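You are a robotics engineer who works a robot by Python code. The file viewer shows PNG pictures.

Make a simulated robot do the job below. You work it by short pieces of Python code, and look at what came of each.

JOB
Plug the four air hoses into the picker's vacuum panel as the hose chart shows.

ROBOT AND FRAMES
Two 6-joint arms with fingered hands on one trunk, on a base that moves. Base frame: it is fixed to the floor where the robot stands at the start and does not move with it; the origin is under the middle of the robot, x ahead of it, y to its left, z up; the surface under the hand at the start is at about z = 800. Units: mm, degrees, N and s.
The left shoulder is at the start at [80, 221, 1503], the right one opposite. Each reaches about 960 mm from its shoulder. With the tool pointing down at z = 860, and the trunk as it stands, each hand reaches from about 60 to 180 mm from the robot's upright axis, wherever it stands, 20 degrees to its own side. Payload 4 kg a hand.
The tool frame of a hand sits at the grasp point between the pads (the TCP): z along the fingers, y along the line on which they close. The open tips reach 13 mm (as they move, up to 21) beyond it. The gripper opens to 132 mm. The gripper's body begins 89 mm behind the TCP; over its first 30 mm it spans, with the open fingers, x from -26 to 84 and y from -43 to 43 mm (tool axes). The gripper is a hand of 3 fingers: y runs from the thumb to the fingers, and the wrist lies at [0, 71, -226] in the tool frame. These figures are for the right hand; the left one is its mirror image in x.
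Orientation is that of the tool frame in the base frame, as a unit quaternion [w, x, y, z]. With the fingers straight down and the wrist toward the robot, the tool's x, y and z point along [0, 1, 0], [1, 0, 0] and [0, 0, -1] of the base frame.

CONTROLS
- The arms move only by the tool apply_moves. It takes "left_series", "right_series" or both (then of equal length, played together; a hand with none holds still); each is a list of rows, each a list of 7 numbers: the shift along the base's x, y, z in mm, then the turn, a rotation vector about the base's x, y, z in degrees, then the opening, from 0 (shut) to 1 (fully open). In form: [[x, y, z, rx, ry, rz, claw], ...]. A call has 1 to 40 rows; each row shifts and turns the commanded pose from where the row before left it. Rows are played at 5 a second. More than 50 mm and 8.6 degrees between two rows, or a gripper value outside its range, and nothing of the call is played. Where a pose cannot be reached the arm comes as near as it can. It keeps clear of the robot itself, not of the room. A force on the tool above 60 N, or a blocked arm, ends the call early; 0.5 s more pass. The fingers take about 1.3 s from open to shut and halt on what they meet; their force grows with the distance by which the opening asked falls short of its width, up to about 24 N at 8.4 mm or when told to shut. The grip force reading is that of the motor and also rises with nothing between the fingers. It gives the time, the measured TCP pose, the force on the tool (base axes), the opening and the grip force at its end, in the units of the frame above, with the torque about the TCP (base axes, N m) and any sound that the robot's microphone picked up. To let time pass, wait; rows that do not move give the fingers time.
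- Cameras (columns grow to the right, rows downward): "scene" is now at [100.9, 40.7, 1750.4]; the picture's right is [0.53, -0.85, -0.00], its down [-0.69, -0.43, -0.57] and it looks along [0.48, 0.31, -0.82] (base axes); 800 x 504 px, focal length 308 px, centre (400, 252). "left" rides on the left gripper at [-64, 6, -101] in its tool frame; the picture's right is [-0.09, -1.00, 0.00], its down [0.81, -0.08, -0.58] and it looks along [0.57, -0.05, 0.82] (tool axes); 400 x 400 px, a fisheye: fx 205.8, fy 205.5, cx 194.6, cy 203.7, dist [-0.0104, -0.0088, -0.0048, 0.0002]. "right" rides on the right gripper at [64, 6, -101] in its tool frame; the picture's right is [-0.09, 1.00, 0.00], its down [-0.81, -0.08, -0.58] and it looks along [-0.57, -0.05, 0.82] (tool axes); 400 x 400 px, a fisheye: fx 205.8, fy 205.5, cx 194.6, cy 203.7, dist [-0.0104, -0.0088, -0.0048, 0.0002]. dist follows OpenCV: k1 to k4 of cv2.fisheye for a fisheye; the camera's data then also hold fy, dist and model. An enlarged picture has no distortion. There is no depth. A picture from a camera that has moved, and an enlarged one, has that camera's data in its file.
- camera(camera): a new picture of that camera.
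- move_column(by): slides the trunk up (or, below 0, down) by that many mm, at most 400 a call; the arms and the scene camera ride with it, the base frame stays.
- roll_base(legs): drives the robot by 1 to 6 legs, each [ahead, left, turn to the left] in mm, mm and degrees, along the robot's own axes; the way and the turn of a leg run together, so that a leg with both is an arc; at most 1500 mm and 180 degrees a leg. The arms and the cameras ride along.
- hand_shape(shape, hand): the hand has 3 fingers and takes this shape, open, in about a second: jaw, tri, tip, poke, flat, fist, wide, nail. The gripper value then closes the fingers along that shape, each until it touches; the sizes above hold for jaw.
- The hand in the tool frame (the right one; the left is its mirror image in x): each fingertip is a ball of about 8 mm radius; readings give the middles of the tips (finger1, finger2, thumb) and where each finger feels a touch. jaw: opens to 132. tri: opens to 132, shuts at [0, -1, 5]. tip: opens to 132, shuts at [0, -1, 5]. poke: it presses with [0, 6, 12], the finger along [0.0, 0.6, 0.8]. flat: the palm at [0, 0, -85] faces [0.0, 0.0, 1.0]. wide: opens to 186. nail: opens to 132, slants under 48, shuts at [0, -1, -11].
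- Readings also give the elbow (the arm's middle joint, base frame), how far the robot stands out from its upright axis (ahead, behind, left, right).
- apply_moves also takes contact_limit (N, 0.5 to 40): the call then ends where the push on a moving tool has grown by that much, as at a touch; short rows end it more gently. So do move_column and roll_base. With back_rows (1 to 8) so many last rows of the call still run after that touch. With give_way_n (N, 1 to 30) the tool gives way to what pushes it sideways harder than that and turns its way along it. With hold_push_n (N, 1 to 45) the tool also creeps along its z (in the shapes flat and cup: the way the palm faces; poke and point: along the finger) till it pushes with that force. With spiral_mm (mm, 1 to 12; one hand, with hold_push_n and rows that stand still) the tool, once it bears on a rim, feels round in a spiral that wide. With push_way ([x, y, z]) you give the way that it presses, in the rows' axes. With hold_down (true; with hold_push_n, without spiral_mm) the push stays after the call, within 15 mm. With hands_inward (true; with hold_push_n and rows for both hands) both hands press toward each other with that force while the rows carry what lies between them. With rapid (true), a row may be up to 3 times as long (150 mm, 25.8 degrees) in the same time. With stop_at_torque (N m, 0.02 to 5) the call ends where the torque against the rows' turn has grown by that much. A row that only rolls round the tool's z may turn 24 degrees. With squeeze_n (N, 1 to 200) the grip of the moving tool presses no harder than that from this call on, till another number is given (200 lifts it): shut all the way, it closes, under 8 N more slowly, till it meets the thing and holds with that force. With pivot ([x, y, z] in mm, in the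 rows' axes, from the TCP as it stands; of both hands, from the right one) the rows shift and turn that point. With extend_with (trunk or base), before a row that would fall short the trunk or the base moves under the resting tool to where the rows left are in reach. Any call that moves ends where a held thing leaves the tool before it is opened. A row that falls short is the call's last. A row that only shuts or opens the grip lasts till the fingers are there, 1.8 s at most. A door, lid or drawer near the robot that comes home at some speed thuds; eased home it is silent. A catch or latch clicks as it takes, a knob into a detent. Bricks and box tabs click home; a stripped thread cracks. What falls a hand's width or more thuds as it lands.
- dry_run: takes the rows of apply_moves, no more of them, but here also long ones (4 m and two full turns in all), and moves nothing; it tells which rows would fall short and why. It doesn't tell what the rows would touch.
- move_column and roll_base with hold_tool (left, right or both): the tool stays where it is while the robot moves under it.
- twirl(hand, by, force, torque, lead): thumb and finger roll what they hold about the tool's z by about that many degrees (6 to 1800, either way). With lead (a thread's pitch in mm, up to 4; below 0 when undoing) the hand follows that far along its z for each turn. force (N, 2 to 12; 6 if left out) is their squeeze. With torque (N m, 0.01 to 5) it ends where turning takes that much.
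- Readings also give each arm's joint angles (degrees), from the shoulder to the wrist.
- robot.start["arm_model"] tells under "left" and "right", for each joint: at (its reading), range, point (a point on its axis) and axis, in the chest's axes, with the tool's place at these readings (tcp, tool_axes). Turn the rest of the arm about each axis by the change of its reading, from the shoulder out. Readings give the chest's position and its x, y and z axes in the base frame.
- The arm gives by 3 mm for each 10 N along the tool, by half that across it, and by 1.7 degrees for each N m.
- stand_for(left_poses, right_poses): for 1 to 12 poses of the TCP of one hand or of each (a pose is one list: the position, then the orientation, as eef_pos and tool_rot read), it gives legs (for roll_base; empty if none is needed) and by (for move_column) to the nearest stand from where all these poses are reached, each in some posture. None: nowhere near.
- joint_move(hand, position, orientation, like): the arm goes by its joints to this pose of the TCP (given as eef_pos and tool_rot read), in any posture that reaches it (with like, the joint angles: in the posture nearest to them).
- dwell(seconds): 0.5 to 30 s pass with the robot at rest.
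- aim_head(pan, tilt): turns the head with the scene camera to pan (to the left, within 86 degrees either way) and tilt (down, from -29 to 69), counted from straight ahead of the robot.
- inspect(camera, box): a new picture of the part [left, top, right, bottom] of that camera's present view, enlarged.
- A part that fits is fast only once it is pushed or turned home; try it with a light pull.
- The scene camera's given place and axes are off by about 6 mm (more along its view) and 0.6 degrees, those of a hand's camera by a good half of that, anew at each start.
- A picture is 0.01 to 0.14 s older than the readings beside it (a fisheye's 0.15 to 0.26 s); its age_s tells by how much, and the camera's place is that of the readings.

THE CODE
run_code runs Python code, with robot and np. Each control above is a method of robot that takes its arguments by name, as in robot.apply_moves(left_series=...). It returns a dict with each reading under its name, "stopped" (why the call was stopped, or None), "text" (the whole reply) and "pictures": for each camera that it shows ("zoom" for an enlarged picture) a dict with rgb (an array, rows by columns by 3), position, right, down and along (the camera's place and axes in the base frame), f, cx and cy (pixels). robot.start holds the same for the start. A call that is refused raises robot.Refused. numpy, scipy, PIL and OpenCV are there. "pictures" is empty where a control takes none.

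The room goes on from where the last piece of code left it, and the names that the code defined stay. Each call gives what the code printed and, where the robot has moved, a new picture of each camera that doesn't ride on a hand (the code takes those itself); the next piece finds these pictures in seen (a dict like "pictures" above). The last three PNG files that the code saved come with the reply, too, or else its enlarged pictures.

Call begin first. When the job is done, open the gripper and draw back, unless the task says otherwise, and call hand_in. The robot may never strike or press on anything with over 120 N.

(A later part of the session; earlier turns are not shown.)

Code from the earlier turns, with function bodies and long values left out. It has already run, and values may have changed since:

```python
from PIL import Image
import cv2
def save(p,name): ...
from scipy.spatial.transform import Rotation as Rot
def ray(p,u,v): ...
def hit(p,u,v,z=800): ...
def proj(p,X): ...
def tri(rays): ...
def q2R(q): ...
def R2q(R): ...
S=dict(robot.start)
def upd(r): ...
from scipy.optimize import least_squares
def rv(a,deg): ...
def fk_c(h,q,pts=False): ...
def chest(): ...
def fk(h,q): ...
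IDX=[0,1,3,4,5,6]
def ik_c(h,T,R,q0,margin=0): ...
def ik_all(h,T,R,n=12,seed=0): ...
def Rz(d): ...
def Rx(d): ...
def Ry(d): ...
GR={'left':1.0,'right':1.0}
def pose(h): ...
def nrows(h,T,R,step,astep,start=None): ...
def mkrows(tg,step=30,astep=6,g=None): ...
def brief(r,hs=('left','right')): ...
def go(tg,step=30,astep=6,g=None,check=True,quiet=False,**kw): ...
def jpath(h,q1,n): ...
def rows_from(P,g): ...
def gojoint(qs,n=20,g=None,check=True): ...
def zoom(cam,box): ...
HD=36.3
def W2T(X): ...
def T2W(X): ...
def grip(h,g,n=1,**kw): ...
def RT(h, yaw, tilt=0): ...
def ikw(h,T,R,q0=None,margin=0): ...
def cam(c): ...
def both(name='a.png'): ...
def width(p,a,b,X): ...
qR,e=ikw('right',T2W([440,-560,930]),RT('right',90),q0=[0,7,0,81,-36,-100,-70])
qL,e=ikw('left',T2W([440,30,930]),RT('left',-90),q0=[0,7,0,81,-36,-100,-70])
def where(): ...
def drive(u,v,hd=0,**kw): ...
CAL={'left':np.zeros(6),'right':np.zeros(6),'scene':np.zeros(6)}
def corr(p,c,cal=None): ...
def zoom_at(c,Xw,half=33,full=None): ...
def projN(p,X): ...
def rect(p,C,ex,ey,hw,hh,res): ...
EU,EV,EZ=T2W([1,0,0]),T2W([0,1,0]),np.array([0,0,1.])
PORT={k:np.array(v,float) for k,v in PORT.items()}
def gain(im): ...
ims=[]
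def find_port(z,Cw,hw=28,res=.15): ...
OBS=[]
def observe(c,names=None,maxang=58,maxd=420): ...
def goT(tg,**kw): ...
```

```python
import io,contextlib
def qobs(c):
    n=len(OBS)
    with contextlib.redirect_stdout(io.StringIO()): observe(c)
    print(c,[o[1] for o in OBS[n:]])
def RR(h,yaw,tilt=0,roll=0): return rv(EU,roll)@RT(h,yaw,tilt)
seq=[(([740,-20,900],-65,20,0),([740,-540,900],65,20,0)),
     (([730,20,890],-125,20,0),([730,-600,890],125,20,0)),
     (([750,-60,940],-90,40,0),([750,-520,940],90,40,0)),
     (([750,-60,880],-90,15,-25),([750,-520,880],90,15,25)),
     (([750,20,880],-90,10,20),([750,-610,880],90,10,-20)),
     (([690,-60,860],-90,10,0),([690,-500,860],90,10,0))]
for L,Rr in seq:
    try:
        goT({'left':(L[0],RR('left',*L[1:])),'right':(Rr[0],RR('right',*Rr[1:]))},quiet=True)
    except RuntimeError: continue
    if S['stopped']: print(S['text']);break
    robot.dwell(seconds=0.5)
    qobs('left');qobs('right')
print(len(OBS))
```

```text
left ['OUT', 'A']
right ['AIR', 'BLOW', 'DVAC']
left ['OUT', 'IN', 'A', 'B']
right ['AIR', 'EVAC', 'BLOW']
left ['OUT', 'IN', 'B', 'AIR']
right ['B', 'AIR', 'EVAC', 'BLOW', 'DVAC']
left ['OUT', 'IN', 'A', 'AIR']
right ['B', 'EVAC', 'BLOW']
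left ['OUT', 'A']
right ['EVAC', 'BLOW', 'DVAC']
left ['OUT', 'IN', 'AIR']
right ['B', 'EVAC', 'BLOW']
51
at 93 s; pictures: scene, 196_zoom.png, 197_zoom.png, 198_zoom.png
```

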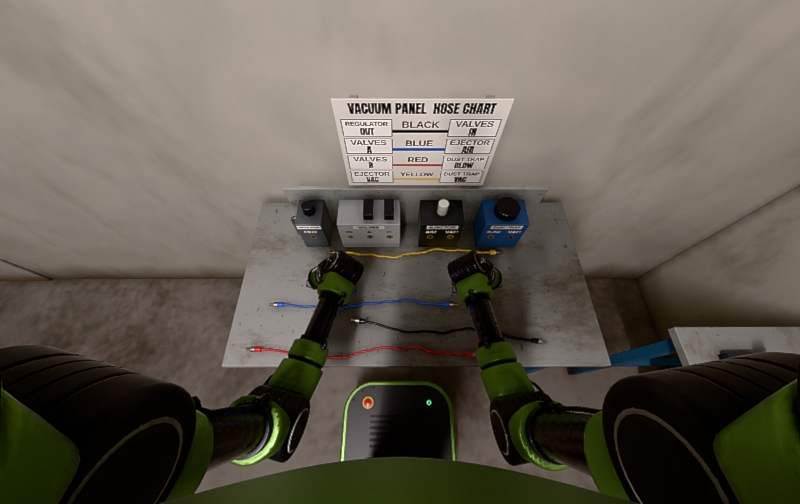

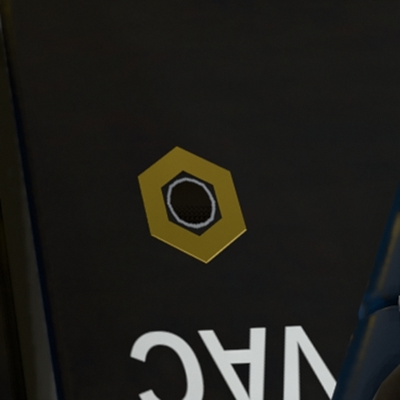

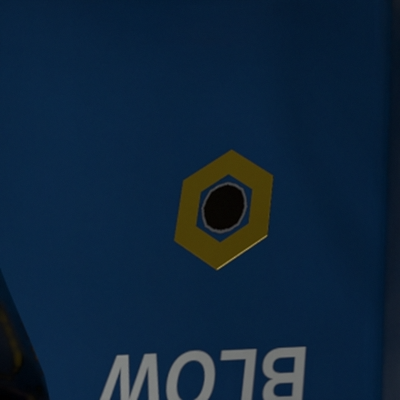

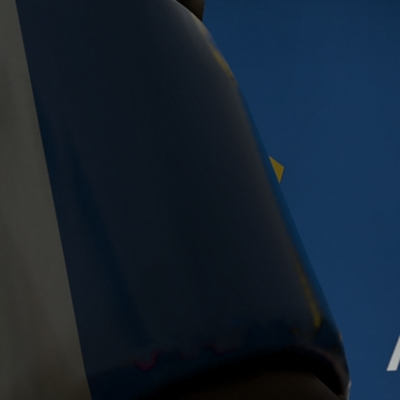

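```python
PN=list(PORT)
def bundle(OBS,verbose=True):
    def unpack(x):
        cal={'left':x[:6],'right':x[6:12]}
        P={k:np.array([x[12]+x[13]*(x[15+i]+300)/1000,x[15+i],x[14]]) for i,k in enumerate(PN)}
        return cal,P
    def f(x):
        cal,P=unpack(x);res=[]
        for c,k,p,uv in OBS:
            pc=corr(p,c,cal[c]);o,d=ray(pc,*uv);e=T2W(P[k])-o;e=e-d*(e@d);res+=list(e/0.4)
        for c in cal: res+=list(cal[c][:3]/4)+list(cal[c][3:]/0.4)
        return np.array(res)
    x0=np.r_[np.zeros(12),863,0,872,[PORT[k][1] for k in PN]]
    s=least_squares(f,x0,loss='soft_l1');cal,P=unpack(s.x)
    e=np.linalg.norm(s.fun[:3*len(OBS)].reshape(-1,3),axis=1)*.4
    if verbose:
        print(cal,s.x[12:15]);print(np.round(e,1));print('sd',np.sqrt(np.diag(np.linalg.inv(s.jac.T@s.jac)))[:16])
        for k in P: print(k,P[k])
    return cal,P
cal,P=bundle(OBS)
```

```text
{'left': array([ 0.91,  1.14,  0.54,  0.06,  0.12, -0.06]), 'right': array([-1.34, -2.85, -0.05,  0.17, -0.24,  0.2 ])} [862.4    0.06 875.11]
[0.9 1.1 0.7 1.7 1.3 1.1 0.2 0.5 1.  2.4 2.1 1.6 1.8 1.8 0.4 0.6 0.5 0.7 0.4 0.7 0.4 0.3 0.3 0.4 0.1 0.3 0.8 0.5 0.1 0.5 0.3 0.1 0.1 0.8 0.3 0.3 0.5 0.9 0.6
 0.6 0.3 0.3 0.2 0.1 0.4 0.3 0.3 1.3 0.8 0.  0. ]
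sd [0.66 0.72 0.46 0.13 0.12 0.06 0.74 0.67 0.38 0.11 0.11 0.05 0.38 1.37 0.42 0.53]
OUT [862.42  25.32 875.11]
IN [ 862.41 -101.17  875.11]
A [ 862.41 -166.46  875.11]
B [ 862.41 -230.59  875.11]
AIR [ 862.4  -367.35  875.11]
EVAC [ 862.4  -435.09  875.11]
BLOW [ 862.39 -572.65  875.11]
DVAC [ 862.38 -640.81  875.11]
at 93 s; pictures: none, as the robot has not moved
```

```python
OBS=OBS[14:]
cal,P=bundle(OBS);CAL.update(cal);PORT.update(P)
goT({'left':([750,-40,870],RR('left',-90,10,0)),'right':([750,-540,870],RR('right',90,10,0))})
upd(robot.dwell(seconds=.7))
def gridrect(p,C,hw,hh,res,step=10,name=None,lab=2):
    # top view on a level plane, table frame: up = +u, left = +v
    im=gain(rect(p,T2W(C),-EV,-EU,hw,hh,res)).copy();H,W=im.shape[:2]
    for v in range(int(np.ceil((C[1]-hw)/step))*step,int(C[1]+hw)+1,step):
        x=int(round((W-1)/2-(v-C[1])/res));cv2.line(im,(x,0),(x,8),(0,255,255),1);cv2.line(im,(x,H-8),(x,H),(0,255,255),1)
        if (v//step)%lab==0: cv2.putText(im,str(v),(x-16,20),0,.4,(0,255,255),1)
        for u in range(int(np.ceil((C[0]-hh)/step))*step,int(C[0]+hh)+1,step):
            y=int(round((H-1)/2-(u-C[0])/res));cv2.circle(im,(x,y),1,(0,255,255),-1)
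    for u in range(int(np.ceil((C[0]-hh)/step))*step,int(C[0]+hh)+1,step):
        y=int(round((H-1)/2-(u-C[0])/res))
        if (u//step)%lab==0: cv2.putText(im,str(u),(2,y+4),0,.4,(0,255,255),1)
    if name: Image.fromarray(im).save(name)
    return im
zl=corr(zoom_at('left',T2W([845,-45,805]),50),'left');zr=corr(zoom_at('right',T2W([845,-545,805]),70),'right')
gridrect(zl,[845,-45,800],60,45,.15,name='a.png');gridrect(zl,[845,-45,808],60,45,.15,name='b.png');gridrect(zr,[845,-545,800],100,50,.2,name='c.png');
```

```text
{'left': array([ 1.21,  1.56,  0.47,  0.05, -0.01, -0.02]), 'right': array([-0.99, -2.46, -0.33,  0.18, -0.2 ,  0.21])} [861.77   0.98 875.77]
[0.1 0.2 0.3 0.3 0.4 0.5 0.4 0.1 0.3 0.6 0.1 0.3 0.7 0.3 0.2 0.3 0.1 0.1 0.1 0.4 0.  0.1 0.4 1.  0.4 0.3 0.4 0.4 0.1 0.2 0.4 0.3 0.4 1.5 0.8 0.3 0.2]
sd [0.69 0.78 0.48 0.14 0.12 0.06 0.71 0.68 0.38 0.12 0.12 0.06 0.4  1.39 0.41 0.51]
OUT [862.08  24.76 875.77]
IN [ 861.96 -101.23  875.77]
A [ 861.9  -166.26  875.77]
B [ 861.83 -230.67  875.77]
AIR [ 861.7  -366.95  875.77]
EVAC [ 861.63 -435.18  875.77]
BLOW [ 861.5  -572.13  875.77]
DVAC [ 861.43 -639.91  875.77]
left pos [628.4, 414.8, 871.5] F [0.5, -0.3, -0.7] Tq [-0.06, 0.0, 0.0] w 107.0 gf 0.1 q [-9, 5, 0, 80, -41, -84, -73]
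right pos [925.4, 6.7, 869.9] F [0.6, 1.1, -0.3] Tq [-0.01, 0.0, 0.0] w 106.5 gf 0.1 q [-2, 4, 0, 81, -41, -80, -79]
at 95 s; pictures: scene, a.png, b.png, c.png
```

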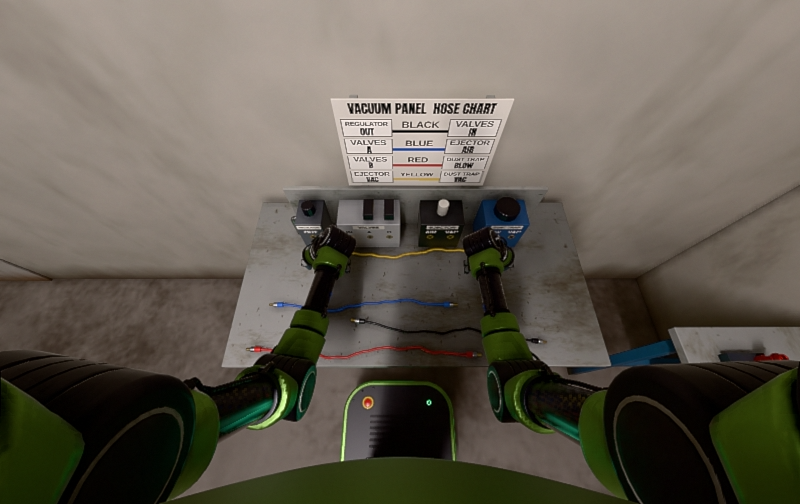

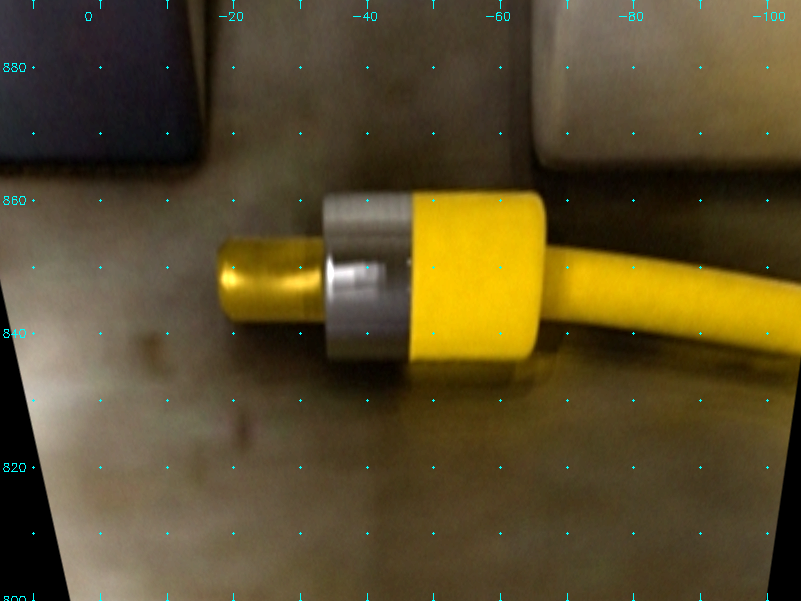

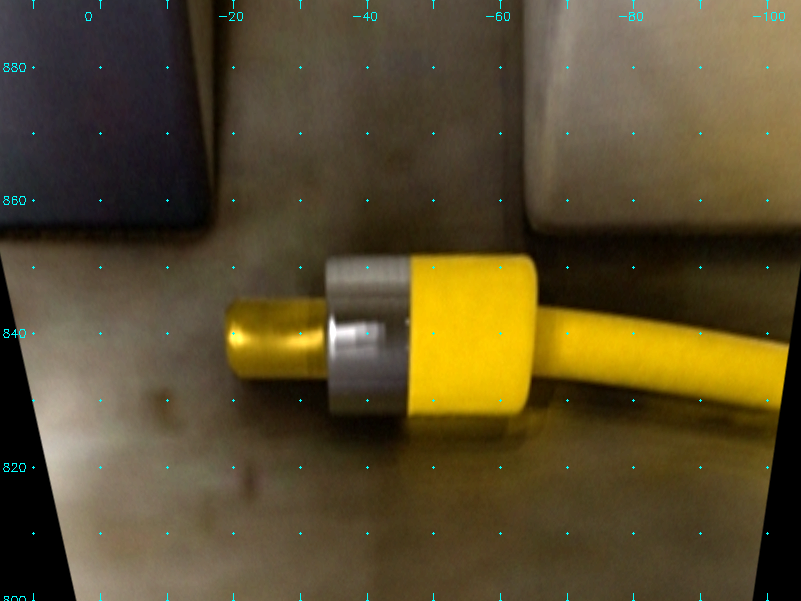

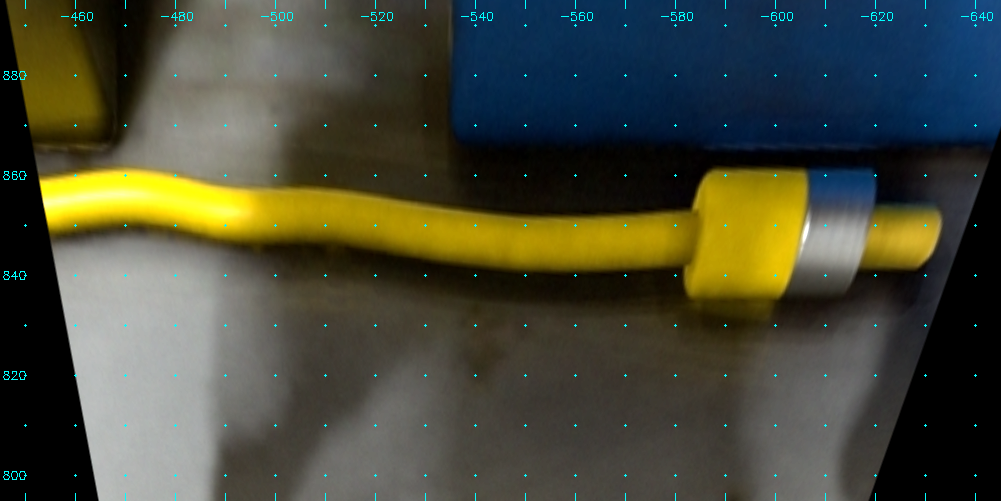

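```python
goT({'left':([745,-40,835],RR('left',-90)),'right':([745,-540,835],RR('right',90))},g={'left':.22,'right':.22})
def tips(h):
    T,R=pose(h);return np.array([W2T(T+R@np.array(t)) for t in S[h+'_fingertips']])
for h in('left','right'):
    r=upd(robot.apply_moves(**{h+'_series':[[0,0,-3,0,0,0,GR[h]]]*4+[[0,0,-1,0,0,0,GR[h]]]*16},contact_limit=2));brief(r,[h]);print(tips(h))
    print(r['text'])
    r=upd(robot.apply_moves(**{h+'_series':[[0,0,20,0,0,0,GR[h]]]*3}))
```

```text
left pos [623.8, 407.2, 832.7] F [-0.1, -0.4, 0.3] Tq [-0.03, -0.04, 0.01] w 54.1 gf 0.3 q [-9, 11, 0, 66, -40, -85, -74]
right pos [919.8, 6.7, 835.3] F [-0.1, -0.2, 0.7] Tq [0.01, -0.04, -0.01] w 53.5 gf 0.0 q [-2, 11, 0, 66, -41, -82, -80]
left pos [624.8, 408.1, 815.1] F [-0.5, 0.5, 0.5] Tq [0.0, 0.02, 0.01] w 28.2 gf 0.0 q [-9, 13, 0, 60, -40, -82, -72]
STOPPED stopped in row 13 (left hand): the force on the tool changed by as much as was asked; the commanded pose now lies on the row's line, as far along as the tool got
[[732.87 -62.53 810.01]
 [757.17 -63.16 809.81]
 [745.2  -17.89 810.29]]
t: 99.2
left_eef_pos: [624.8, 408.1, 815.1]
left_tool_rot: [-0.001, 0.951, 0.309, 0.004]
left_contact_force: [-0.5, 0.5, 0.5]
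left_torque: [0.0, 0.02, 0.01]
left_grip_width: 28.2
left_finger_force: 0.0
left_shape: jaw
left_fingertips: [[-12.2, 21.6, 5.0], [12.1, 22.1, 5.4], [-0.1, -23.1, 4.8]]
left_joint angles: [-9.1, 12.8, 0.0, 60.5, -39.8, -82.5, -72.0]
left_elbow: [377.9, 206.0, 1176.8]
right_eef_pos: [920.1, 6.8, 835.0]
right_tool_rot: [0.0, -0.311, 0.95, -0.001]
right_contact_force: [-0.4, 1.0, 1.2]
right_torque: [-0.01, 0.01, -0.02]
right_grip_width: 28.3
right_finger_force: 0.0
right_shape: jaw
right_fingertips: [[11.6, 21.7, 6.0], [-12.2, 22.2, 5.3], [-0.2, -24.2, 4.2]]
right_joint angles: [-2.2, 11.2, 0.0, 66.3, -40.6, -81.7, -80.2]
right_elbow: [622.0, -139.6, 1173.5]
left joints allow a turn about the tool's z of: [80.0, -260.0]
trunk travel left (down, up): [-786.0, 54.0]
robot x, y, heading: [341.4, -77.1, 36.2]
stands out: [564.0, 290.0, 303.0, 341.0]
chest position: [343.5, -73.6, 1532.7]
chest axes: [[0.807, 0.5905, -0.0025], [-0.5905, 0.8071, 0.0001], [0.0021, 0.0014, 1.0]]
head pan, tilt: [0.0, 62.0]
stopped in row 13 (left hand): the force on the tool changed by as much as was asked; the commanded pose now lies on the row's line, as far along as the tool got
right pos [920.0, 6.9, 813.4] F [-0.2, 0.2, 0.2] Tq [-0.01, 0.01, 0.0] w 28.4 gf 0.0 q [-2, 13, 0, 61, -41, -79, -78]
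STOPPED stopped in row 16 (right hand): the force on the tool changed by as much as was asked; the commanded pose now lies on the row's line, as far along as the tool got
[[ 733.45 -516.38  808.84]
 [ 757.45 -517.1   808.29]
 [ 745.71 -563.29  809.18]]
t: 104.0
left_eef_pos: [625.4, 406.6, 874.2]
left_tool_rot: [0.0, 0.951, 0.311, 0.005]
left_contact_force: [0.2, -0.2, -0.3]
left_torque: [-0.05, -0.01, 0.01]
left_grip_width: 28.2
left_finger_force: 0.1
left_shape: jaw
left_fingertips: [[-12.2, 21.6, 5.0], [12.1, 22.1, 5.4], [0.3, -24.0, 4.2]]
left_joint angles: [-9.2, 9.6, 0.0, 75.2, -39.4, -91.3, -79.2]
left_elbow: [362.3, 194.1, 1170.9]
right_eef_pos: [920.0, 6.9, 813.4]
right_tool_rot: [-0.001, -0.311, 0.95, 0.0]
right_contact_force: [-0.2, 0.2, 0.2]
right_torque: [-0.01, 0.01, 0.0]
right_grip_width: 28.4
right_finger_force: 0.0
right_shape: jaw
right_fingertips: [[12.1, 22.7, 4.6], [-11.9, 22.0, 5.1], [-0.2, -24.2, 4.2]]
right_joint angles: [-2.2, 12.6, 0.0, 60.8, -41.0, -78.6, -77.5]
right_elbow: [627.6, -132.9, 1176.4]
right joints allow a turn about the tool's z of: [270.0, -70.0]
trunk travel left (down, up): [-786.0, 54.0]
robot x, y, heading: [341.4, -77.1, 36.2]
stands out: [564.0, 290.0, 303.0, 341.0]
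chest position: [343.5, -73.7, 1532.8]
chest axes: [[0.807, 0.5905, -0.0025], [-0.5905, 0.807, 0.0002], [0.0021, 0.0013, 1.0]]
head pan, tilt: [0.0, 62.0]
stopped in row 16 (right hand): the force on the tool changed by as much as was asked; the commanded pose now lies on the row's line, as far along as the tool got
at 105 s; pictures: scene
```

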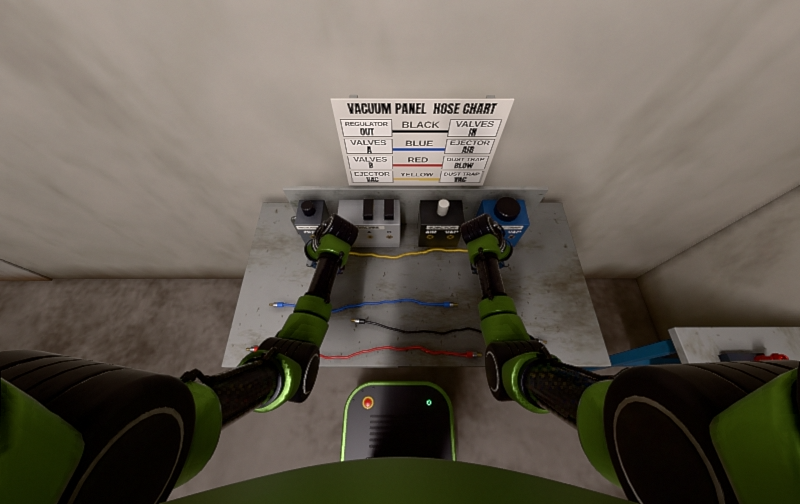

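```python
goT({'left':([640,150,960],RR('left',-75)),'right':([680,-480,930],RR('right',100))},g={'left':.3,'right':.7})
drive(290,-180)
r=upd(robot.move_column(by=-50));print(r['chest position'])
def checkpath(h,wps,q0=None,n=4):
    q=np.array(S[h+'_joint angles']) if q0 is None else q0;T0,R0_=pose(h)
    for p,R in wps:
        T=T2W(p);w=Rot.from_matrix(R@R0_.T).as_rotvec()
        for k in range(1,n+1):
            q,e=ikw(h,T0+(T-T0)*k/n,Rot.from_rotvec(w*k/n).as_matrix()@R0_,q)
            if e>1 or k==n: print(np.round(p),k,np.round(q[IDX]),round(e,1))
        T0,R0_=T,R
checkpath('right',[([720,-200,900],RR('right',160)),([760,-48,880],RR('right',180)),([800,-48,850],RR('right',180)),([800,-48,814],RR('right',180)),([740,45,825],RR('right',180))])
```

```text
left pos [425.8, 499.2, 958.9] F [-0.3, -0.1, -0.6] Tq [0.0, 0.01, -0.02] w 38.1 gf 0.0 q [20, -2, 0, 103, -40, -96, -101]
right pos [833.0, 15.4, 929.5] F [0.9, 0.1, -0.5] Tq [-0.01, -0.01, -0.01] w 92.6 gf 0.1 q [-11, -3, 0, 99, -40, -95, -93]
robot (array([ 288.27, -179.  ]), -0.7999999999999972) None [699.18 230.39 960.  ] [ 738.9  -400.33  930.8 ]
[340.8, 27.3, 1484.4]
[ 720 -200  900] 4 [ -39.   -3.  102.  -34.  -78. -121.] 0.0
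[760 -48 880] 4 [ -48.   15.   77.  -31.  -66. -126.] 0.0
[800 -48 850] 4 [ -45.   21.   64.  -32.  -58. -125.] 0.0
[800 -48 814] 4 [ -45.   23.   54.  -35.  -52. -120.] 0.0
[740  45 825] 4 [ -56.   30.   45.  -39.  -57. -107.] 0.0
at 111 s; pictures: scene
```

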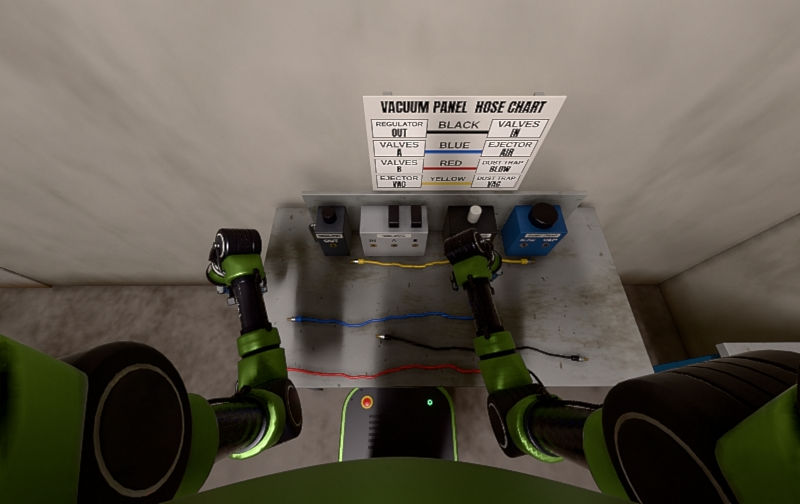

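```python
goT({'left':([640,380,980],RR('left',-65))})
goT({'right':([720,-200,900],RR('right',160))})
goT({'right':([760,-48,880],RR('right',180))})
upd(robot.dwell(seconds=.6))
b=cam('right');Image.fromarray(b['rgb']).resize((800,800),Image.LANCZOS).save('a.png')
zr=corr(zoom_at('right',T2W([845,-45,805]),50,b),'right');gridrect(zr,[845,-45,809],60,45,.15,name='b.png');
print(tips('right'))
```

```text
left pos [292.0, 685.2, 979.6] F [0.4, -0.6, 0.0] Tq [0.0, 0.01, 0.01] w 38.1 gf 0.1 q [43, 6, 0, 106, -38, -96, -117]
right pos [698.6, 263.7, 900.5] F [-0.5, -0.8, 0.3] Tq [0.01, 0.0, -0.02] w 92.6 gf 0.0 q [-38, -3, 0, 102, -34, -78, -121]
right pos [641.5, 411.1, 881.4] F [-0.3, 0.1, -0.3] Tq [0.0, -0.01, -0.05] w 92.6 gf 0.0 q [-48, 15, 0, 77, -31, -66, -126]
[[705.8  -60.93 876.43]
 [706.17 -35.63 876.47]
 [815.14 -48.61 877.95]]
at 120 s; pictures: scene, a.png, b.png
```

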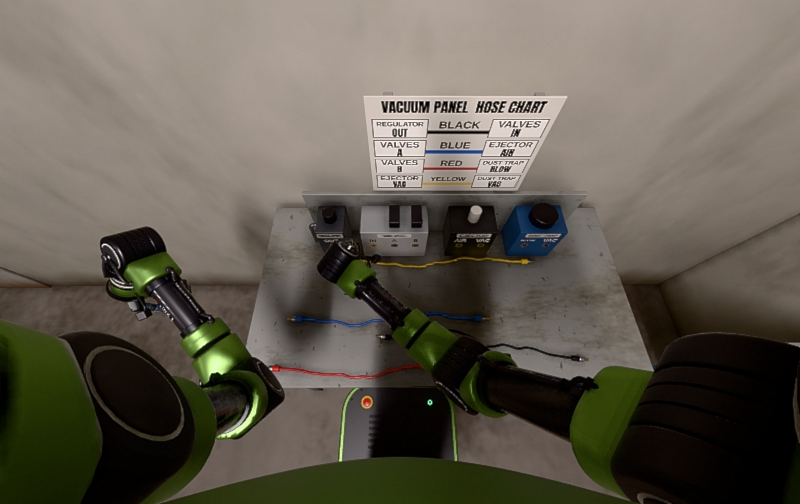

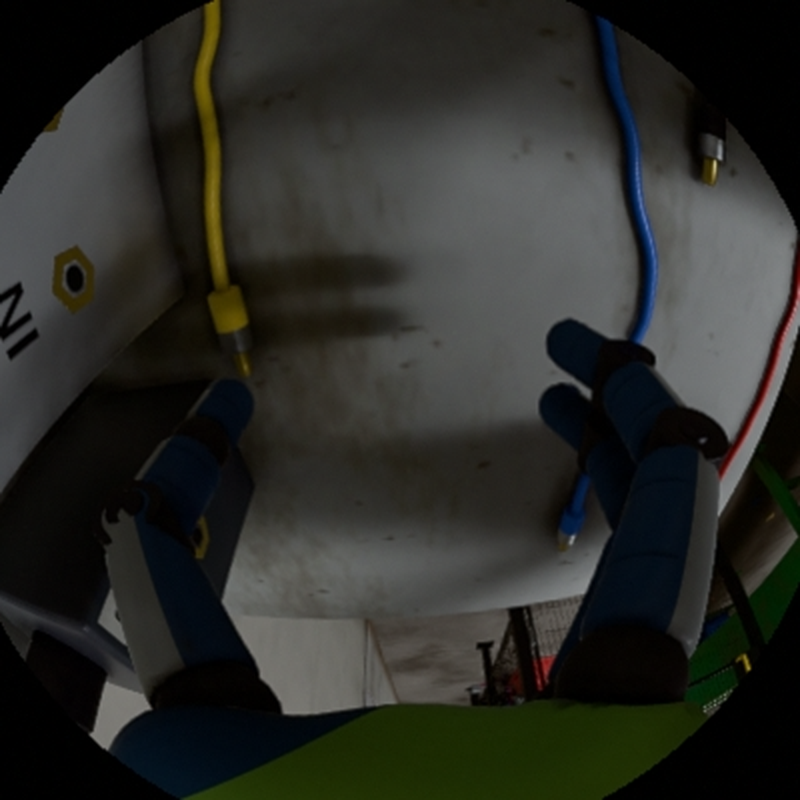

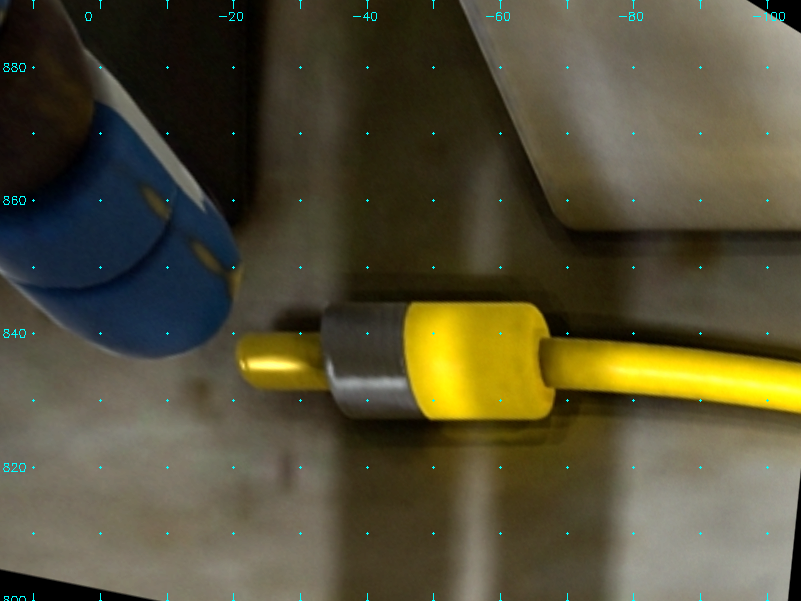

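```python
goT({'right':([802,-48,860],RR('right',180))},step=8,contact_limit=5)
print(tips('right'))
goT({'right':([802,-48,822],RR('right',180))},step=5,contact_limit=4)
print(tips('right'))
b=cam('right');Image.fromarray(b['rgb']).resize((800,800),Image.LANCZOS).save('a.png')
```

```text
right pos [674.6, 437.1, 859.1] F [0.0, -0.3, 0.4] Tq [0.01, 0.02, -0.01] w 92.6 gf 0.3 q [-44, 21, 0, 66, -31, -59, -126]
[[747.81 -59.65 854.03]
 [748.18 -34.35 854.07]
 [857.14 -47.34 855.55]]
right pos [675.1, 436.0, 821.3] F [-0.4, -0.8, 0.0] Tq [-0.01, 0.01, 0.0] w 92.6 gf 0.1 q [-44, 22, 0, 57, -34, -53, -121]
[[747.56 -60.83 816.23]
 [747.93 -35.53 816.27]
 [856.9  -48.52 817.75]]
at 124 s; pictures: scene, a.png
```

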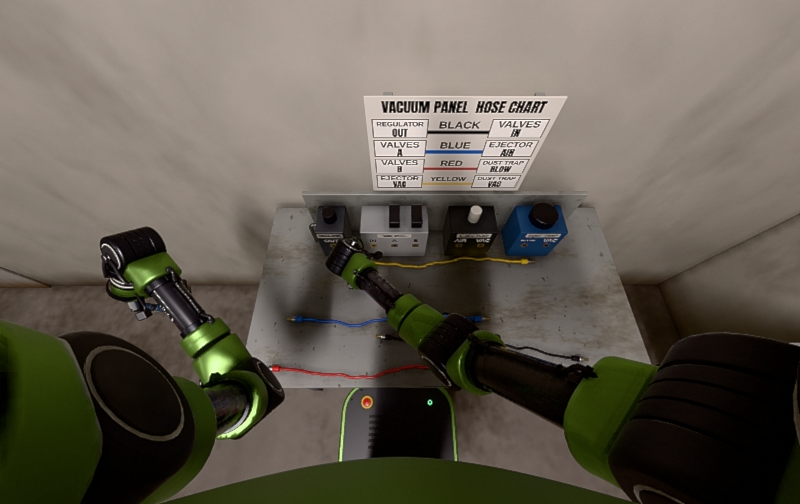

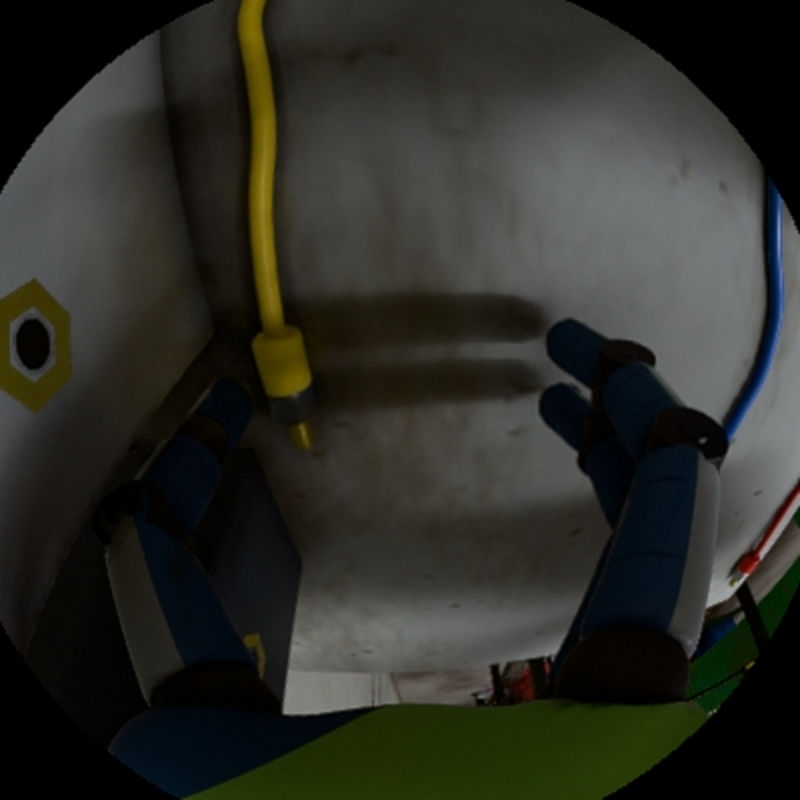

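```python
def mv(h,d,n=1,rot=(0,0,0),g=None,quiet=False,**kw):
    if g is not None: GR[h]=g
    d=T2W(d)/n;w=T2W(rot)/n
    r=upd(robot.apply_moves(**{h+'_series':[[*map(float,d),*map(float,w),float(GR[h])]]*n},**kw))
    if not quiet: rep(h)
    return r
def rep(h):
    print(h,'T',W2T(S[h+'_eef_pos']),'F',W2T(S[h+'_contact_force']),'Tq',W2T(S[h+'_torque']),'w',S[h+'_grip_width'],'gf',S[h+'_finger_force'])
    if S.get('stopped'): print('  STOPPED',S['stopped'])
    for l in S['text'].split('\n'):
        if any(k in l for k in('short','sound','heard','click','thud','reach','touch','blocked','left the','went','spiral')) and l!=S.get('stopped'): print('  >',l)
mv('right',[0,0,-12],12,contact_limit=3.5);print(tips('right'))
upd(robot.dwell(seconds=.6));rep('right')
```

```text
right T [802.78 -45.98 814.6 ] F [-0.05 -0.58  1.3 ] Tq [ 0.   -0.01  0.  ] w 92.6 gf 0.1
  STOPPED stopped in row 11 (right hand): the force on the tool changed by as much as was asked; the commanded pose now lies on the row's line, as far along as the tool got
  > right_touch: [[13.4, 58.5, 13.5], -, -]
[[748.15 -58.62 809.66]
 [748.47 -33.32 809.73]
 [857.46 -46.11 810.9 ]]
right T [802.39 -47.68 813.3 ] F [0.4 0.2 2.9] Tq [-0.01  0.13  0.02] w 93.1 gf 0.0
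  > right_touch: [[12.2, 58.6, 14.1], -, -]
at 128 s; pictures: scene
```

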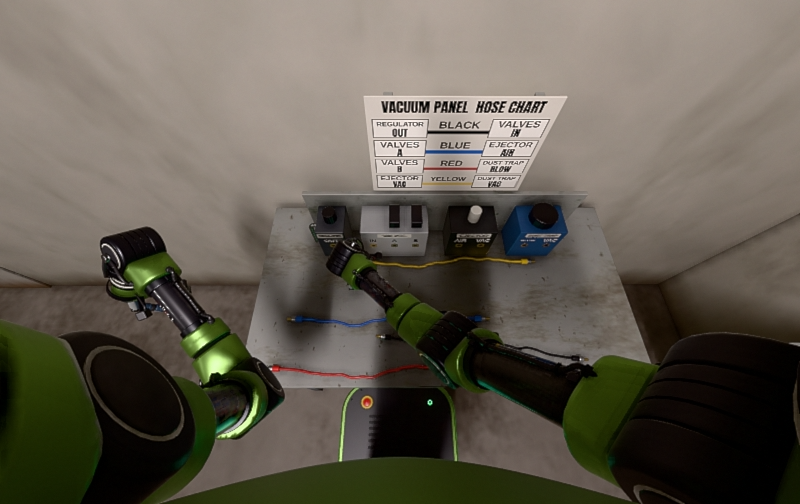

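```python
mv('right',[0,0,1.2],1)
def ramp(h,g1,n,d=(0,0,0),**kw):
    g0=GR[h];GR[h]=g1;d=T2W(d)/n
    r=upd(robot.apply_moves(**{h+'_series':[[*map(float,d),0,0,0,float(g0+(g1-g0)*(k+1)/n)] for k in range(n)]},**kw));rep(h);return r
ramp('right',0.2,12)
upd(robot.dwell(seconds=.6))
b=cam('right');Image.fromarray(b['rgb']).resize((800,800),Image.LANCZOS).save('a.png')
```

```text
right T [802.39 -47.68 813.8 ] F [0.17 0.74 0.  ] Tq [-0.01  0.03 -0.01] w 92.0 gf 0.1
right T [803.01 -47.02 815.2 ] F [-1.13 -0.53 -0.5 ] Tq [ 0.   -0.01  0.01] w 26.3 gf 0.1
at 134 s; pictures: scene, a.png
```

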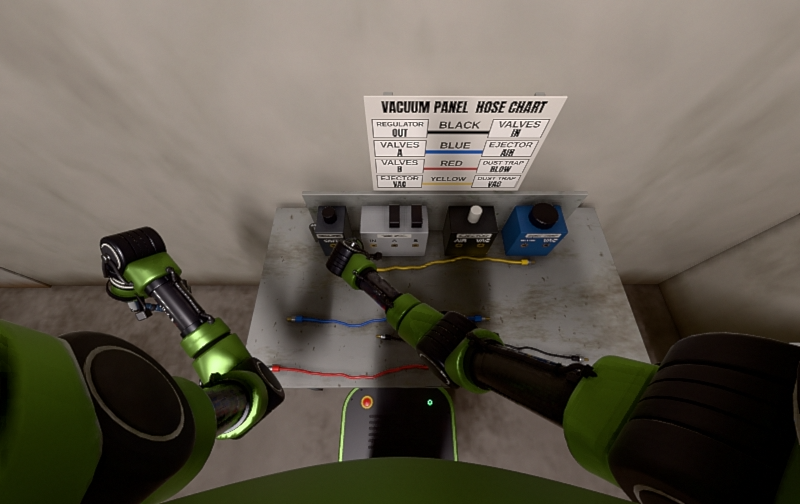

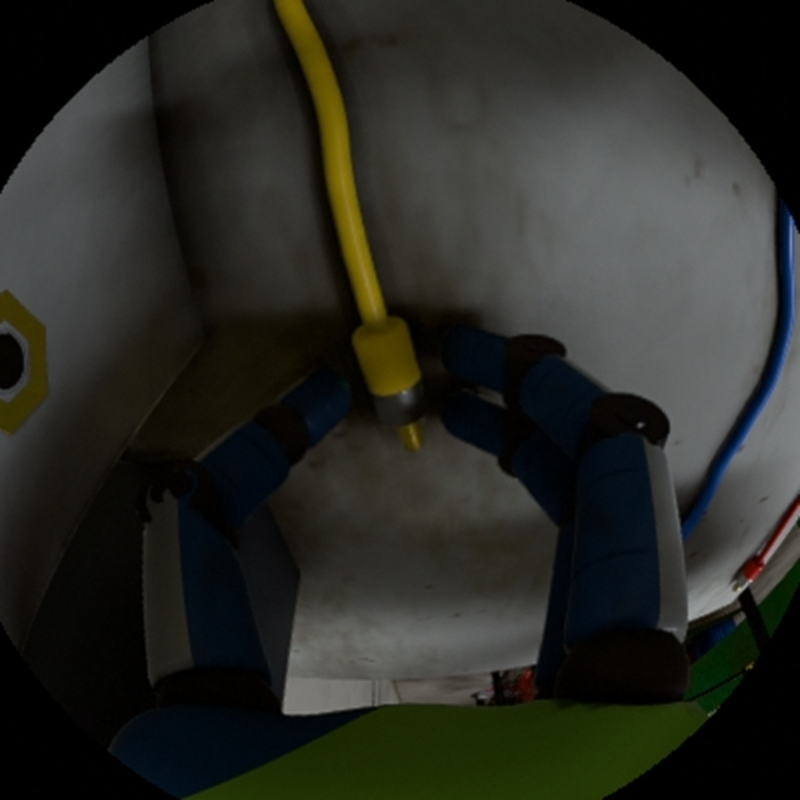

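```python
def toolview(h,zt=5.,name=None,res=.125,half=45):
    # view in the hand: up = toward the plug tip; grid in mm along (a) and across (tool y)
    T,R=pose(h);s=-1 if h=='right' else 1
    ea=R[:,0]*s; C=T+R[:,2]*zt+ea*5
    z=corr(zoom_at(h,C,half),h)
    er=np.cross(ea,-R[:,2])  # right when seen from the hand
    im=gain(rect(z,C,er,-ea,30,45,res)).copy();H,W=im.shape[:2]
    for a in range(-40,51,5):
        y=int(round((H-1)/2-(a-5)/res))
        if a%10==0: cv2.putText(im,str(a),(2,y+4),0,.4,(0,255,255),1)
        for b in range(-25,26,5):
            cv2.circle(im,(int(round((W-1)/2+b/res)),y),2 if (b==0 or a==0) else 1,(0,255,255),-1)
    if name: Image.fromarray(im).save(name)
    return im
i1=toolview('right',6)
mv('right',[1,-4,0],2)
ramp('right',0.0,5);upd(robot.dwell(seconds=.8));rep('right');print(S['right_fingertips'])
i2=toolview('right',6);Image.fromarray(np.hstack([i1,i2])).save('a.png')
```

```text
right T [803.02 -52.74 814.6 ] F [ 0.5 -0.5  0.5] Tq [-0.01 -0.04 -0.01] w 27.7 gf 0.0
right T [802.99 -52.96 814.5 ] F [-0.28  0.46  0.4 ] Tq [-0.02  0.   -0.03] w 19.2 gf 24.1
  > right_touch: [[10.6, 7.3, 5.1], [-12.2, 7.8, 5.1], [-0.2, -7.6, 2.7]]
right T [802.99 -52.96 814.5 ] F [ 0.24 -0.18  0.  ] Tq [ 0.04 -0.    0.  ] w 18.1 gf 24.0
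  > right_touch: [[11.1, 7.0, 4.7], [-12.1, 9.2, 5.5], [-0.1, -6.6, 4.0]]
[[11.9, 13.1, 4.1], [-12.3, 13.4, 4.7], [0.4, -11.6, 0.8]]
at 138 s; pictures: scene, a.png
```

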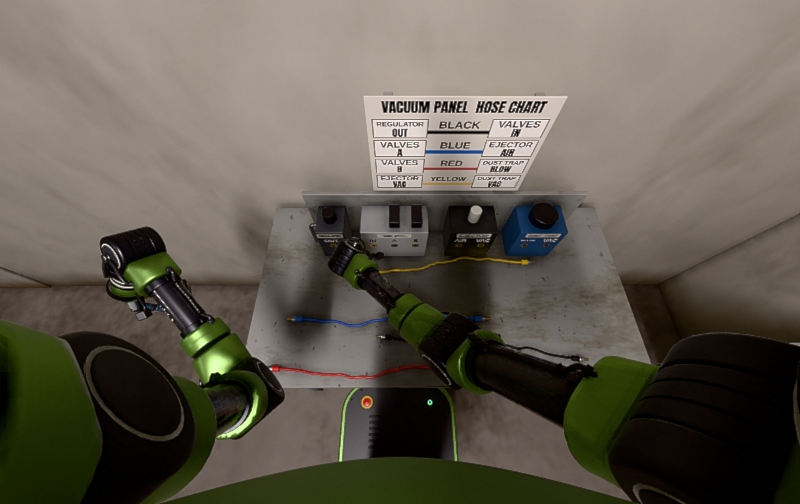

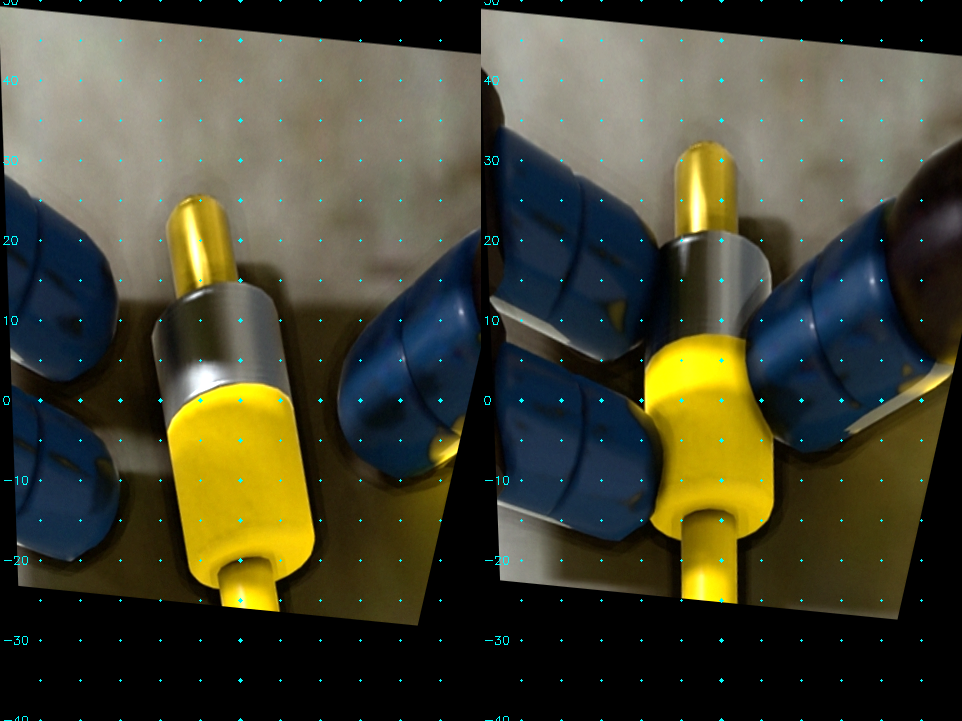

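```python
mv('right',[0,0,20],4)
goT({'right':([745,25,835],RR('right',180))},step=8)
upd(robot.dwell(seconds=.6));rep('right')
def scenetop(name='a.png',z=806):
    full=cam('scene');c=[proj(full,T2W(p)) for p in([900,260,800],[900,-780,800],[440,260,800],[440,-780,800])];c=np.array(c)
    zz=zoom('scene',[max(0,c[:,0].min()),max(0,c[:,1].min()),min(800,c[:,0].max()),min(504,c[:,1].max())])
    gridrect(corr(zz,'scene'),[670,-260,z],520,230,.8,step=50,name=name,lab=2);return zz
zz=scenetop();toolview('right',6,'b.png');
```

```text
right T [803.36 -52.61 835.4 ] F [ 0.36  0.48 -0.7 ] Tq [-0.01 -0.02  0.03] w 18.1 gf 24.1
  > right_touch: [[9.9, 7.8, 4.7], [-12.0, 8.7, 4.8], [0.4, -6.6, 4.8]]
right pos [584.3, 462.2, 834.4] F [0.0, -0.4, -1.3] Tq [-0.01, -0.04, 0.0] w 18.1 gf 24.0 q [-55, 25, 0, 54, -37, -60, -112]
  > right_touch: [[10.8, 8.0, 5.2], [-11.4, 7.9, 5.0], [-0.7, -7.3, 5.0]]
right T [744.61  26.53 834.4 ] F [0.48 0.14 0.2 ] Tq [0.03 0.   0.03] w 18.3 gf 23.8
  > right_touch: [[11.4, 7.2, 5.2], [-11.5, 7.5, 5.3], [-0.6, -6.3, 4.0]]
at 143 s; pictures: scene, a.png, b.png
```

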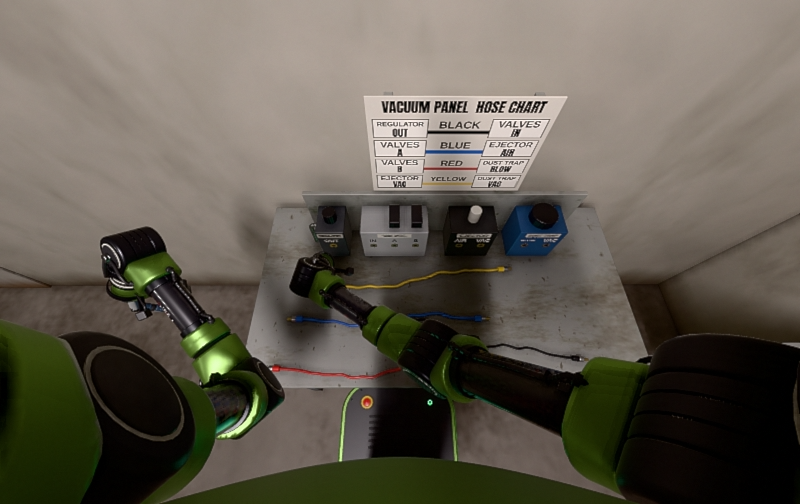

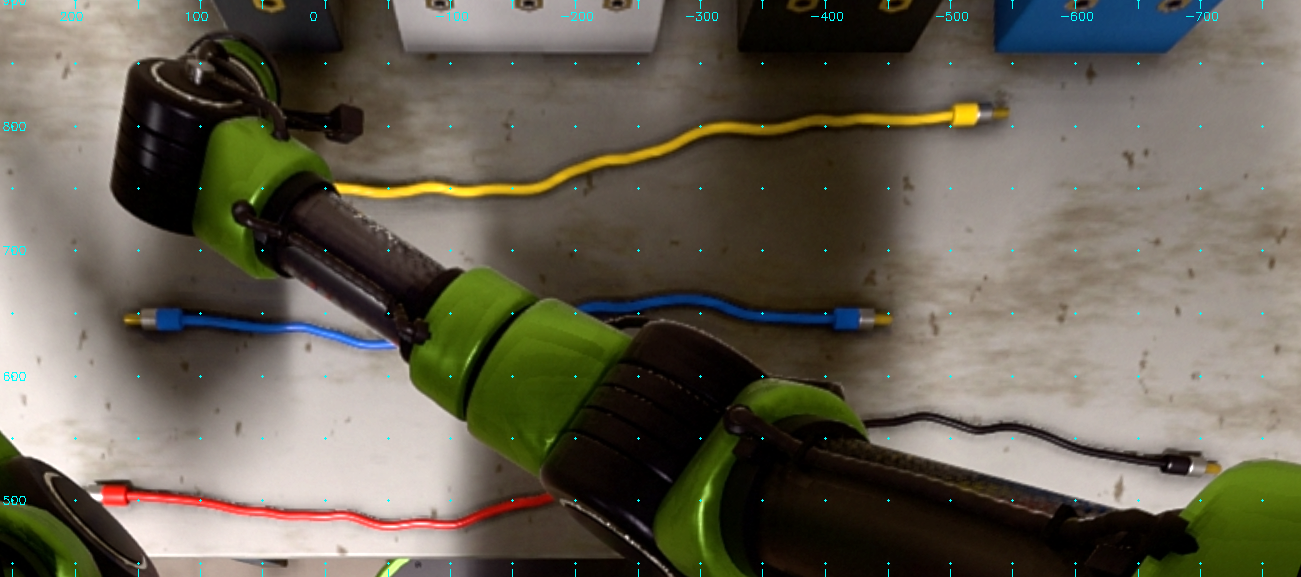

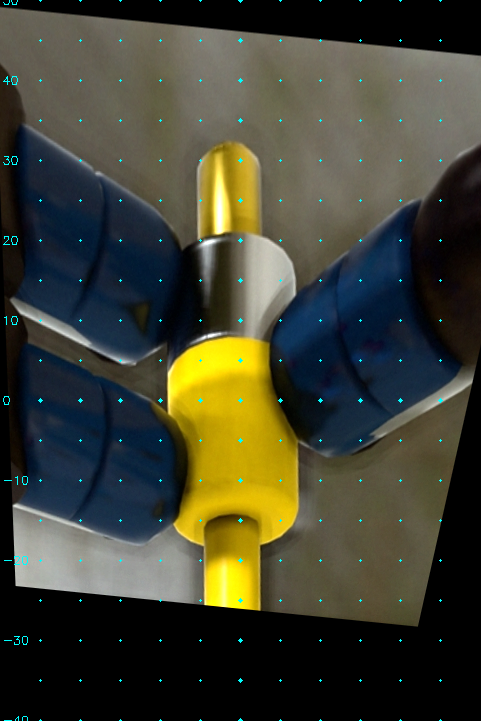

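```python
goT({'right':([725,65,845],RR('right',172))},step=8)
upd(robot.dwell(seconds=.6));rep('right');zz=scenetop()
```

```text
right pos [546.5, 481.0, 845.1] F [0.1, 0.5, -1.1] Tq [0.01, -0.02, -0.02] w 18.3 gf 23.3 q [-59, 32, 0, 45, -41, -65, -100]
  > right_touch: [[10.6, 8.1, 4.7], [-12.1, 7.9, 5.4], [-1.1, -6.8, 3.4]]
right T [725.1   64.32 845.3 ] F [-0.42 -0.06  0.6 ] Tq [ 0.03 -0.03  0.01] w 17.2 gf 24.2
  > right_touch: [[11.0, 6.8, 5.1], [-11.0, 7.9, 5.1], [0.5, -7.8, 3.9]]
at 146 s; pictures: scene, a.png
```

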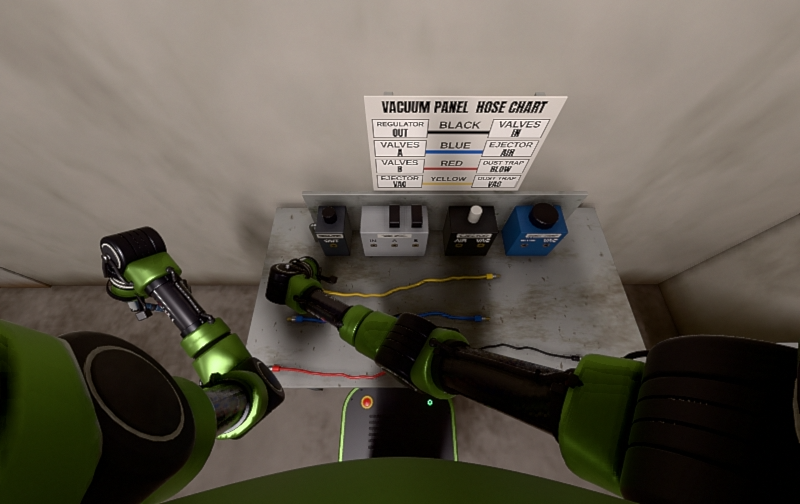

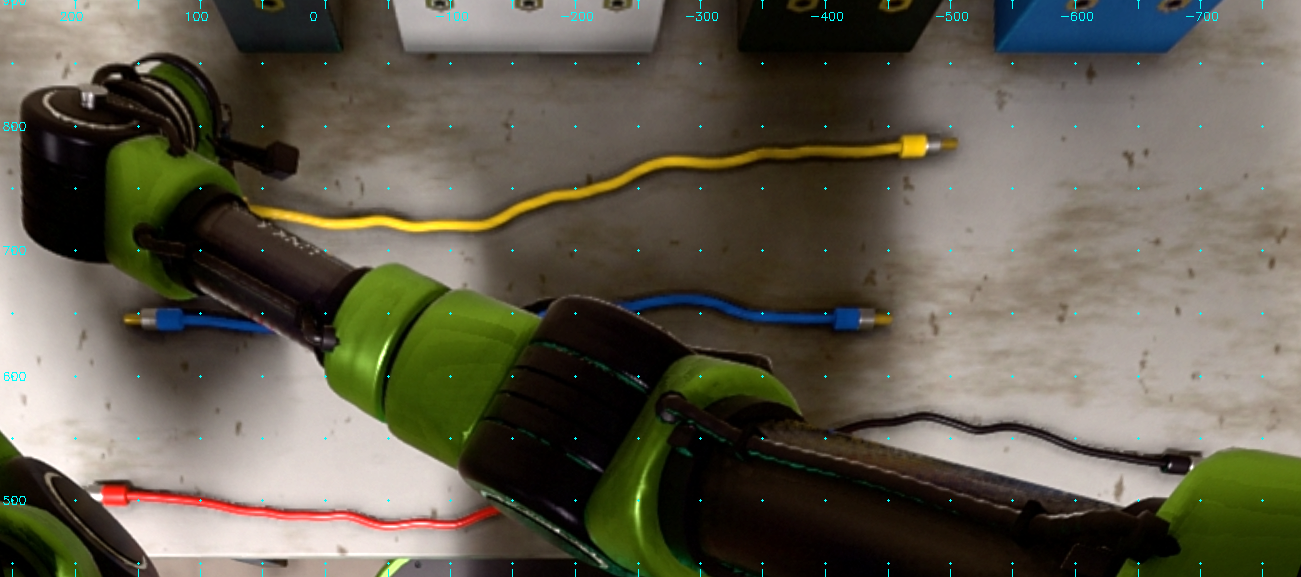

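```python
goT({'right':([735,62,822],RR('right',175))},step=8)
mv('right',[0,0,-7],5,contact_limit=4)
ramp('right',0.3,4);upd(robot.dwell(seconds=.5))
mv('right',[0,0,70],5)
goT({'right':([700,-250,910],RR('right',140))})
goT({'right':([690,-520,900],RR('right',80))})
goT({'left':([680,130,900],RR('left',-70))})
upd(robot.dwell(seconds=.5));zz=scenetop()
```

```text
right pos [554.3, 484.4, 822.4] F [0.0, 0.3, -0.4] Tq [0.0, -0.04, -0.02] w 16.8 gf 24.2 q [-58, 34, 0, 37, -42, -58, -98]
  > right_touch: [[11.0, 5.7, 4.6], [-12.0, 7.4, 5.9], [0.2, -7.9, 4.9]]
right T [734.96  62.03 815.4 ] F [-0.19  0.76  1.6 ] Tq [-0.04  0.    0.03] w 16.4 gf 24.5
  > right_touch: [[11.6, 7.5, 5.5], [-11.6, 7.0, 6.5], [0.1, -7.6, 5.2]]
right T [735.45  63.04 814.4 ] F [-0.44  0.08  0.3 ] Tq [-0.01  0.01  0.  ] w 40.1 gf 0.0
right T [735.28  63.66 886.3 ] F [-0.37 -0.84  0.9 ] Tq [-0.01 -0.02 -0.02] w 40.2 gf 0.3
right pos [712.9, 209.9, 912.5] F [0.6, 0.7, 0.2] Tq [0.01, 0.0, 0.0] w 40.2 gf 0.1 q [-35, -7, 0, 108, -39, -89, -109]
right pos [862.4, -9.1, 897.7] F [0.8, -0.1, -0.3] Tq [0.01, 0.0, -0.06] w 40.2 gf 0.1 q [8, -7, 0, 106, -40, -98, -94]
left pos [472.2, 509.0, 898.3] F [0.4, -0.7, 0.3] Tq [-0.01, -0.01, 0.01] w 38.1 gf 0.0 q [4, -7, 0, 106, -40, -107, -83]
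at 162 s; pictures: scene, a.png
```

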